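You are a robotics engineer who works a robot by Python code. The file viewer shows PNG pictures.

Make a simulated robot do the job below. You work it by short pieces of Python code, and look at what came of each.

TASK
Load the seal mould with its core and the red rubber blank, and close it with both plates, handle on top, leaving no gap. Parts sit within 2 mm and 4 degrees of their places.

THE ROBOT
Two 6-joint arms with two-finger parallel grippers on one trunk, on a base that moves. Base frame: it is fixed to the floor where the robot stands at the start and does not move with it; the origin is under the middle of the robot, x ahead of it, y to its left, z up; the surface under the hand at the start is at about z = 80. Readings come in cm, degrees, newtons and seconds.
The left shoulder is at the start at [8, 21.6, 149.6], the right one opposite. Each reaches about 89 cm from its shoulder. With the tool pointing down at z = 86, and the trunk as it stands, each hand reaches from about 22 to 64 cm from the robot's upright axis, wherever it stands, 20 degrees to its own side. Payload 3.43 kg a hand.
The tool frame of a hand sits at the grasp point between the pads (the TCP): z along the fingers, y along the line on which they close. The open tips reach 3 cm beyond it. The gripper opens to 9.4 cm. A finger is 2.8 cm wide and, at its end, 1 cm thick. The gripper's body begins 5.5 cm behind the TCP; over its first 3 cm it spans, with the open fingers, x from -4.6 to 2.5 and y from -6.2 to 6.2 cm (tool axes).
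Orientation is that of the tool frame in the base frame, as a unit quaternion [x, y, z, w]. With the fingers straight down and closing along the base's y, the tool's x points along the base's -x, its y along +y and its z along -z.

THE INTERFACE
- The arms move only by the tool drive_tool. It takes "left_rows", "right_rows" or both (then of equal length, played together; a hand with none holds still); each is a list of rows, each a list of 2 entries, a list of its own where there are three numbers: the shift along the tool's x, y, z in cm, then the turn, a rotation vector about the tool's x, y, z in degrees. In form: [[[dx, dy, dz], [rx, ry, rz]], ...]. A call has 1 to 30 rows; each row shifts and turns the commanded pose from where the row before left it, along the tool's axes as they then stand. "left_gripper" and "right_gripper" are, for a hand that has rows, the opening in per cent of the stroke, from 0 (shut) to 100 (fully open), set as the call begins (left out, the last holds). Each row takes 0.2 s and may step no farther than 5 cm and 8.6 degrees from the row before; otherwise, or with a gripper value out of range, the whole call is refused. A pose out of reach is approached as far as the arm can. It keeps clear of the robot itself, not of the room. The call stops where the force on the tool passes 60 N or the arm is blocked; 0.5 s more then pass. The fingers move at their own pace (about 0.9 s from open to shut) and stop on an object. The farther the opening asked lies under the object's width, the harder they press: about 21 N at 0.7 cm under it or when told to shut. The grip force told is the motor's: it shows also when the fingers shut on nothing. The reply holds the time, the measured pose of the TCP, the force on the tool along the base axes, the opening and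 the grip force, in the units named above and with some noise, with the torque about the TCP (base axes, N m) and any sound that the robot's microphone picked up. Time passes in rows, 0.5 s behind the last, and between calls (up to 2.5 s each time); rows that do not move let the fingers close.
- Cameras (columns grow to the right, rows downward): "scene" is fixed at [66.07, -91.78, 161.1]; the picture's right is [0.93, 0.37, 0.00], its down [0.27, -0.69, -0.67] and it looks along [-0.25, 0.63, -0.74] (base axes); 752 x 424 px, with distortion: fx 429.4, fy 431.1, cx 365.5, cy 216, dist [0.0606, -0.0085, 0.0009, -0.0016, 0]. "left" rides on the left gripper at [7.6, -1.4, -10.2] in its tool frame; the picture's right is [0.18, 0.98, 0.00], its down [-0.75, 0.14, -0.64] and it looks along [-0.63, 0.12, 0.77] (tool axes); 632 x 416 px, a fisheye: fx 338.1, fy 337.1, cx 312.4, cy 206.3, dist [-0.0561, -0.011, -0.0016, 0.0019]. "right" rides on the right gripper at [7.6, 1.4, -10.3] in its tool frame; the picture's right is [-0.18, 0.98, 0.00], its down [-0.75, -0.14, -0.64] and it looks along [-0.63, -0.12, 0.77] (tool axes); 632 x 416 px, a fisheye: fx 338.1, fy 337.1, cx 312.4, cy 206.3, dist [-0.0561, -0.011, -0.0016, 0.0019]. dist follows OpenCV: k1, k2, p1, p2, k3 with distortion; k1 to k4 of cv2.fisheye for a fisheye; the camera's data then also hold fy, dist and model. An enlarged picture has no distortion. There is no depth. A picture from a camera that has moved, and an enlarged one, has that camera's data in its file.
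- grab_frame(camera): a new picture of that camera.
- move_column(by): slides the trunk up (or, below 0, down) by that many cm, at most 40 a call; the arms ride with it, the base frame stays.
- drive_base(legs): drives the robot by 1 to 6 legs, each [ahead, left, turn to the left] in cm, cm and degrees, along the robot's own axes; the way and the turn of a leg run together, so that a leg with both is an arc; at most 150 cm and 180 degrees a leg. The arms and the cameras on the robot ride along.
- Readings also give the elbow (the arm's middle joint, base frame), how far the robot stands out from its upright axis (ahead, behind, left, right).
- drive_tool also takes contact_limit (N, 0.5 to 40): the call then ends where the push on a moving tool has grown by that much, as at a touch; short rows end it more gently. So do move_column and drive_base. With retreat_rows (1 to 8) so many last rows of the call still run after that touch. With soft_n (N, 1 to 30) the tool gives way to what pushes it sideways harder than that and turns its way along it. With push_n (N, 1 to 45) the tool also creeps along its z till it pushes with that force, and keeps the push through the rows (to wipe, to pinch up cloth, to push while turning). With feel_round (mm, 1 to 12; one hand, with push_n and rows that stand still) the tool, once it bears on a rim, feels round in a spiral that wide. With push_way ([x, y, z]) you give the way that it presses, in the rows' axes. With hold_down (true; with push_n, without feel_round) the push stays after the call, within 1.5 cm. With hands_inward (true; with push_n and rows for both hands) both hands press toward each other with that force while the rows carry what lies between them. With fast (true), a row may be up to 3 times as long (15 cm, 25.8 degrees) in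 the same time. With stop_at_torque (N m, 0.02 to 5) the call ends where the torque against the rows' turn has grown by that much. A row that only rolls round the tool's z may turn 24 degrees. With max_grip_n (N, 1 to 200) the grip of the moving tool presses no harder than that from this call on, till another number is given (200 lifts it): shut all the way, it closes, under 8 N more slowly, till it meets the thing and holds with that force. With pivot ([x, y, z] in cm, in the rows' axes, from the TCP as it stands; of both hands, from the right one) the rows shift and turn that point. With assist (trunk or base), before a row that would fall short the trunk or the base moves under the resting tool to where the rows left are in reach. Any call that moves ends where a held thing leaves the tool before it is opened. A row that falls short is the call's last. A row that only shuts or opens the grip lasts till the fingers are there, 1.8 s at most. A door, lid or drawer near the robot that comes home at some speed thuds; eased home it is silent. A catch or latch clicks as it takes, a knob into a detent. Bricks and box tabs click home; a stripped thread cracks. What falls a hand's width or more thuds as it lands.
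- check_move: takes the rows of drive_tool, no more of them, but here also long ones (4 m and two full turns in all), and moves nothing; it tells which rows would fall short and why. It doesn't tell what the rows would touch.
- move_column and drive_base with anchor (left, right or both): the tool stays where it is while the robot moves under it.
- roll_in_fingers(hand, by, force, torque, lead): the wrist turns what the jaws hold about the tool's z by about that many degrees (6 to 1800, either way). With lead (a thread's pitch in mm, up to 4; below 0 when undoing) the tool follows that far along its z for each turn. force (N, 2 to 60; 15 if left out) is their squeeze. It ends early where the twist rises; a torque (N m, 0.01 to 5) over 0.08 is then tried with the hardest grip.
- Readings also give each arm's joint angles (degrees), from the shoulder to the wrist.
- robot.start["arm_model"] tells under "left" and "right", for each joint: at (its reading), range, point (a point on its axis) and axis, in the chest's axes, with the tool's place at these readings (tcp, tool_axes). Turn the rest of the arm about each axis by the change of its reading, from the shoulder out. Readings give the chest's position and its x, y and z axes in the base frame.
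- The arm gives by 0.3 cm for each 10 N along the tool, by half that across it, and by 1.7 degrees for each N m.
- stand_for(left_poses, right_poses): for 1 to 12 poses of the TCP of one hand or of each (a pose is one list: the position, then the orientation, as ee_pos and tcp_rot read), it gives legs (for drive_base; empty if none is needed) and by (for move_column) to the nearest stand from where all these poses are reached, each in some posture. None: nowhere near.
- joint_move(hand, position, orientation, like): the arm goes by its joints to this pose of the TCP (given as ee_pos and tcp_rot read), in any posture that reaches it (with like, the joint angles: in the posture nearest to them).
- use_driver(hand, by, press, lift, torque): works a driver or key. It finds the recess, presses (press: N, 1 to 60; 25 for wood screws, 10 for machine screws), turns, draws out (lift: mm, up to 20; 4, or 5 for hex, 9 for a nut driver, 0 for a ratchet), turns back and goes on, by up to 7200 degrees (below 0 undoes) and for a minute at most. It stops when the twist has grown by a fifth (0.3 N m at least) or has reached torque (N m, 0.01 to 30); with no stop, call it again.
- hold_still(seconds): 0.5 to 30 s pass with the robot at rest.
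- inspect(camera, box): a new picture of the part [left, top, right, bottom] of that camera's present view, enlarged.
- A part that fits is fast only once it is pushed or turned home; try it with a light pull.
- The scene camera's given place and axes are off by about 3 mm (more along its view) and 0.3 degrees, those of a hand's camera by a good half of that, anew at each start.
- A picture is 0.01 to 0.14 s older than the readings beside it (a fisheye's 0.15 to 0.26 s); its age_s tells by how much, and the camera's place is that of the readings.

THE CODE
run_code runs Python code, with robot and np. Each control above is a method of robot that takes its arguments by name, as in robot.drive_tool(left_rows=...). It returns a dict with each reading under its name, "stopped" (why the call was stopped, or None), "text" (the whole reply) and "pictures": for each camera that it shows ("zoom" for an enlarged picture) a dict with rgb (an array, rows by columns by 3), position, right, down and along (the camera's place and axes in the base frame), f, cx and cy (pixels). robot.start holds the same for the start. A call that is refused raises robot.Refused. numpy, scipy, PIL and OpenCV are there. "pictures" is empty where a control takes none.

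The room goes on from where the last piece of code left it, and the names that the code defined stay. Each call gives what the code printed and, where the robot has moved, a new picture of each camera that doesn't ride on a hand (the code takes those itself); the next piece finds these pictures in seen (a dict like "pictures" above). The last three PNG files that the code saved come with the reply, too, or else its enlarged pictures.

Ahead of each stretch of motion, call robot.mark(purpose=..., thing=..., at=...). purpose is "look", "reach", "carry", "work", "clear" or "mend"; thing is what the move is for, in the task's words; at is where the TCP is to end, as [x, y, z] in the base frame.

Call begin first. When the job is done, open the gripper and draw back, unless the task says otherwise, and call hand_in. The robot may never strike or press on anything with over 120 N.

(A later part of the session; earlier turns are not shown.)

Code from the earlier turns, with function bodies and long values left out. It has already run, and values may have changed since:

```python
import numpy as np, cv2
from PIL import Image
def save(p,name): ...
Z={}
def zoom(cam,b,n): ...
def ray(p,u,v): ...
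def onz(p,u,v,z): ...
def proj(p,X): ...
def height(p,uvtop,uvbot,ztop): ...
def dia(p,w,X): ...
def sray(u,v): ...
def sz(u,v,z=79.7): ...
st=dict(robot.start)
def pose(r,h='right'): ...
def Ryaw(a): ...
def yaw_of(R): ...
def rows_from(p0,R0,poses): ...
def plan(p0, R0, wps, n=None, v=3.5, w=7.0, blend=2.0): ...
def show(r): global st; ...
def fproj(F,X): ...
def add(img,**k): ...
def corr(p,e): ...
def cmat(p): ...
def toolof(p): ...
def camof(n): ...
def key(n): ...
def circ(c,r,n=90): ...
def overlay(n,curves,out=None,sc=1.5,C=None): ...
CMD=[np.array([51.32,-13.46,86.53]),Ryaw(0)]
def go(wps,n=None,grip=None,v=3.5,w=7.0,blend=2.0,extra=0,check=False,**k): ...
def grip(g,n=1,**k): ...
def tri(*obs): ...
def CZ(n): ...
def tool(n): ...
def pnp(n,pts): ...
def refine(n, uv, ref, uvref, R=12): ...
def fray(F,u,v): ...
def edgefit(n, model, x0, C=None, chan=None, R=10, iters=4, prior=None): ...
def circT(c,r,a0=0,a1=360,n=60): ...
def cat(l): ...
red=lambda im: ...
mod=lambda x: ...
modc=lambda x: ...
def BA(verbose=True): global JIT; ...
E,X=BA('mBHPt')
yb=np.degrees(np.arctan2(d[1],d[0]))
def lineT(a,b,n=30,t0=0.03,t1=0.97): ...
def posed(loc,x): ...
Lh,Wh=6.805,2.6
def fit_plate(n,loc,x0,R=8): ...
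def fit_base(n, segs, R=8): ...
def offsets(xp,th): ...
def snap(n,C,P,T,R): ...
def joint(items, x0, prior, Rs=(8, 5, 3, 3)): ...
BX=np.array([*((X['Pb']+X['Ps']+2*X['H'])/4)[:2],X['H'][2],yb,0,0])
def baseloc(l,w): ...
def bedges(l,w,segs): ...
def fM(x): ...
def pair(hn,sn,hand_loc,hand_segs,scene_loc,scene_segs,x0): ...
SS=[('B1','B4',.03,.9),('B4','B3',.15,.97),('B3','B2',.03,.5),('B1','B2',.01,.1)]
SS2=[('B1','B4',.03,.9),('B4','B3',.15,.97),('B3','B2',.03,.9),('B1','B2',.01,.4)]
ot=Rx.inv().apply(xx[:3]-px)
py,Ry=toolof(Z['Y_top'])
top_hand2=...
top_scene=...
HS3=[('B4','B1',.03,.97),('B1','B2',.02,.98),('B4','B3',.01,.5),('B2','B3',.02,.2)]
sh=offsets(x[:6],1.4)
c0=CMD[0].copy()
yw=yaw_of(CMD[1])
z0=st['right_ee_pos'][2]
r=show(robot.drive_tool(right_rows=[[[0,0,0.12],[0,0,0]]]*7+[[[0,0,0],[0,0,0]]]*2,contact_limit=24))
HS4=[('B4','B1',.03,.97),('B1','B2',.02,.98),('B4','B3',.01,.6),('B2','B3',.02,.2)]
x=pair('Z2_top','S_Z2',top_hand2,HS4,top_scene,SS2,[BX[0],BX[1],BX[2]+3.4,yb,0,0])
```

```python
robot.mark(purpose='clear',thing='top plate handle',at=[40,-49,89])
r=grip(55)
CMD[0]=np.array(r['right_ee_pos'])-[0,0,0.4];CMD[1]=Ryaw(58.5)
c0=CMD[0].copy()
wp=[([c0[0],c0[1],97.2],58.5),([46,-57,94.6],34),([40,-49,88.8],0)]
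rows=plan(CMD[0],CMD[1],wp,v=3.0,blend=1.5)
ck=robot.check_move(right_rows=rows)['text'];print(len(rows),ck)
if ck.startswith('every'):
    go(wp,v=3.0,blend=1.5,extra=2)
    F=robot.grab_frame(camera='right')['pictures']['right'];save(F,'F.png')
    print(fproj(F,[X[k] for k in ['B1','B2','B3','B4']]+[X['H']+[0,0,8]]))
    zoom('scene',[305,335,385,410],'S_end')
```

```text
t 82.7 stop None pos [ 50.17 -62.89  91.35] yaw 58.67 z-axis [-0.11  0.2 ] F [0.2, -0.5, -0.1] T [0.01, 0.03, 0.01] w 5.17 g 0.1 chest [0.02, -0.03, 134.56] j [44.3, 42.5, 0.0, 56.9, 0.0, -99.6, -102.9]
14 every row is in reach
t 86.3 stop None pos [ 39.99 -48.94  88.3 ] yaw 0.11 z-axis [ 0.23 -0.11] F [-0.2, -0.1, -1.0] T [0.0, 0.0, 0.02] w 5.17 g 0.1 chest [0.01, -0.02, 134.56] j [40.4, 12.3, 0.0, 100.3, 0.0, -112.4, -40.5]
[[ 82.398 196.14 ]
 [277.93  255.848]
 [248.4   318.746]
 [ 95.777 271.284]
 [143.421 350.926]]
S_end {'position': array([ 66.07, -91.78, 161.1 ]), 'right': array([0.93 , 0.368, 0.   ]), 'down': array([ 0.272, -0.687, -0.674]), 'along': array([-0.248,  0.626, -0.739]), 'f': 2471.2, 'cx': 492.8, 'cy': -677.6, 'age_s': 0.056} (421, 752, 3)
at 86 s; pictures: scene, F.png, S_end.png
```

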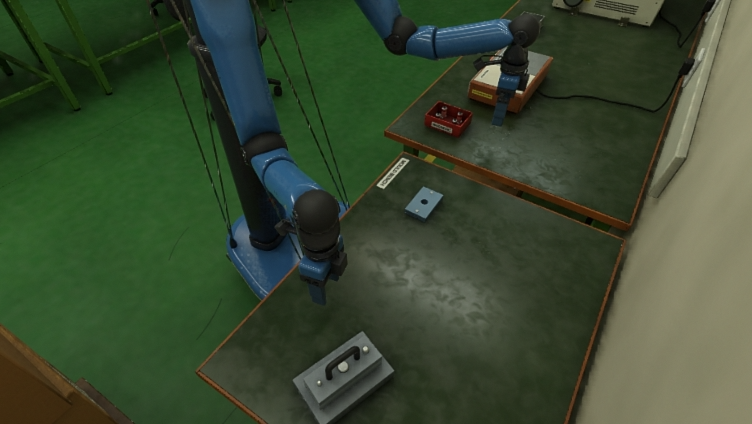

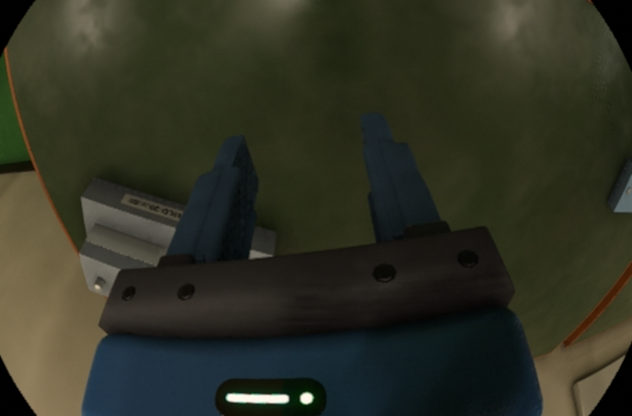

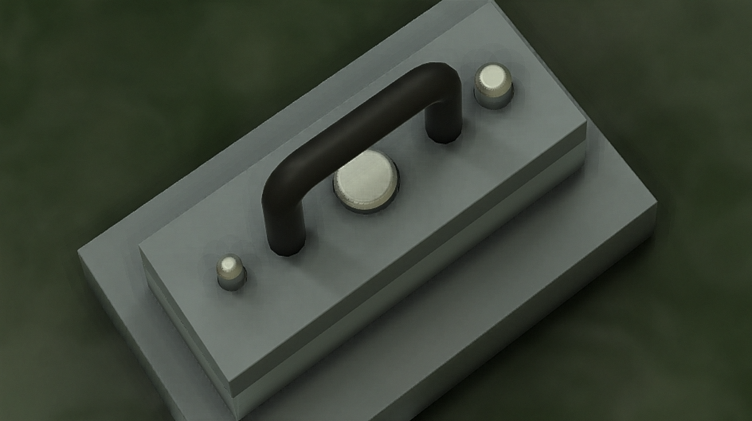

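```python
zoom('right',[75,190,185,300],'R_end')
im=(255*(np.asarray(Z['R_end']['rgb'])/255.)**0.7).astype(np.uint8);Image.fromarray(cv2.resize(im,None,fx=1.5,fy=1.5,interpolation=cv2.INTER_CUBIC)).save('R_end.png')
zoom('scene',[300,330,395,415],'S_end2')
def rect(z): return cat([lineT([-Lh,-Wh,z],[-Lh,Wh,z]),lineT([-Lh,-Wh,z],[Lh,-Wh,z],50)])
Cs=corr(Z['S_end'],E['scene']+np.r_[0.02,-0.03,-0.11,0,0,0.026])
P=np.array([50.124,-62.70,BX[2],58.56,0,0])
overlay('S_end',[posed(rect(z),P)[0] for z in (0,2.0,3.4)],C=Cs)
fitz=lambda x:posed(cat([lineT([-Lh,-Wh,0],[-Lh,Wh,0]),lineT([-Lh,-Wh,0],[Lh,-Wh,0],50)]),[P[0],P[1],x[0],P[3],x[1],0])
xe=edgefit('S_end',fitz,[BX[2]+3.4,0],C=Cs,R=4);print('top over base',xe[0]-BX[2],'pitch',xe[1])
Image.open('R_end.png').save('R_end_b.png')
```

```text
R_end {'position': array([ 32.46, -47.5 ,  98.53]), 'right': array([ 0.181,  0.984, -0.003]), 'down': array([ 0.753, -0.137,  0.644]), 'along': array([ 0.633, -0.119, -0.765]), 'f': 1191.7, 'cx': 1108.3, 'cy': 132.9, 'age_s': 0.209} (632, 632, 3)
S_end2 {'position': array([ 66.07, -91.78, 161.1 ]), 'right': array([0.93 , 0.368, 0.   ]), 'down': array([ 0.272, -0.687, -0.674]), 'along': array([-0.248,  0.626, -0.739]), 'f': 2182.5, 'cx': 466.4, 'cy': -573.5, 'age_s': 0.056} (421, 752, 3)
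edgefit S_end [85.698  0.246] n 80 med 0.281216089651132
top over base 3.363024716278815 pitch 0.24631050070578775
at 86 s; pictures: S_end2.png, S_end_o.png, R_end_b.png
```

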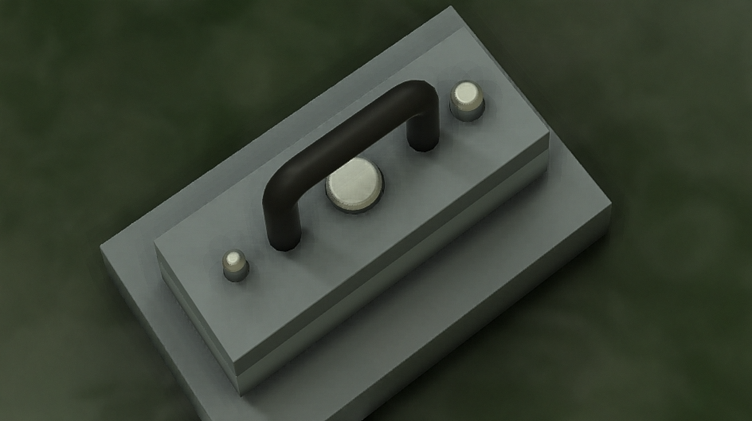

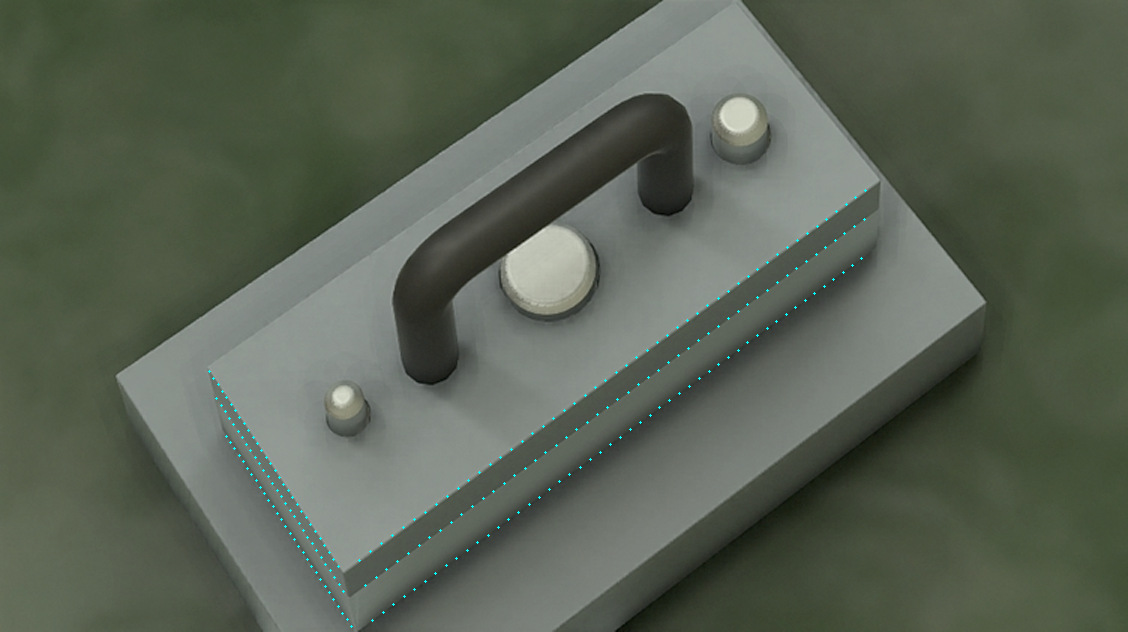

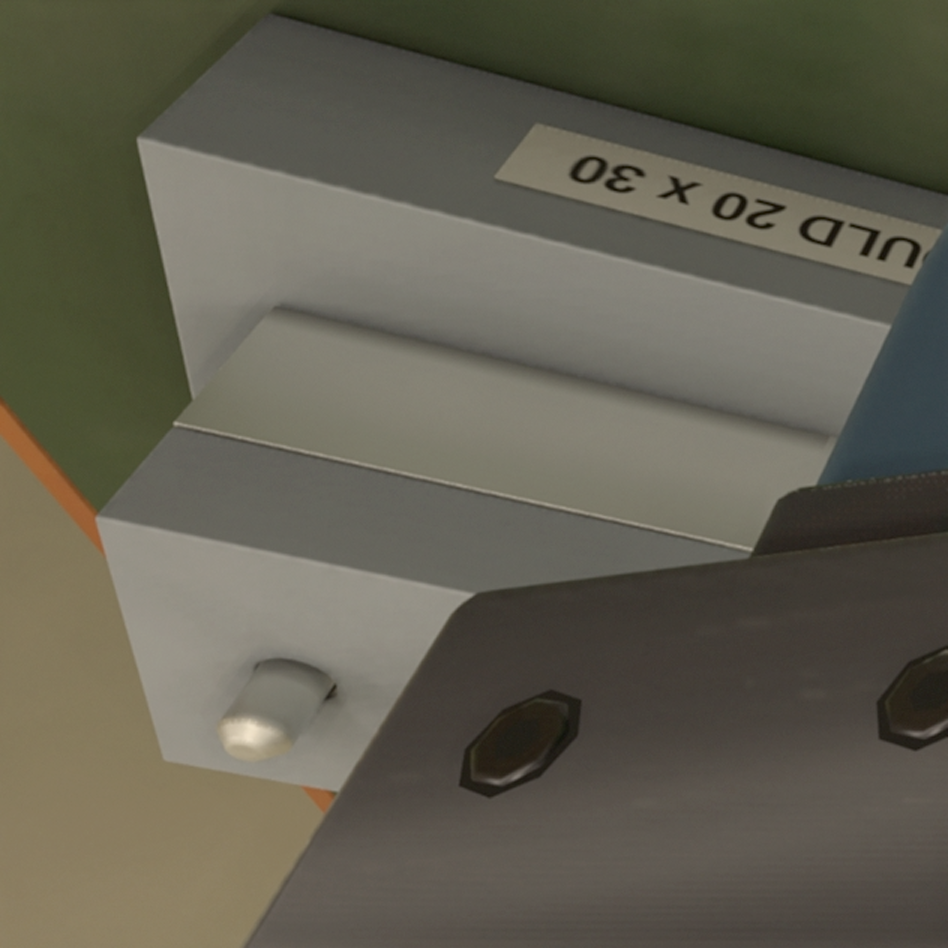

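Request:
hand_in()

```text
Handed in.
```

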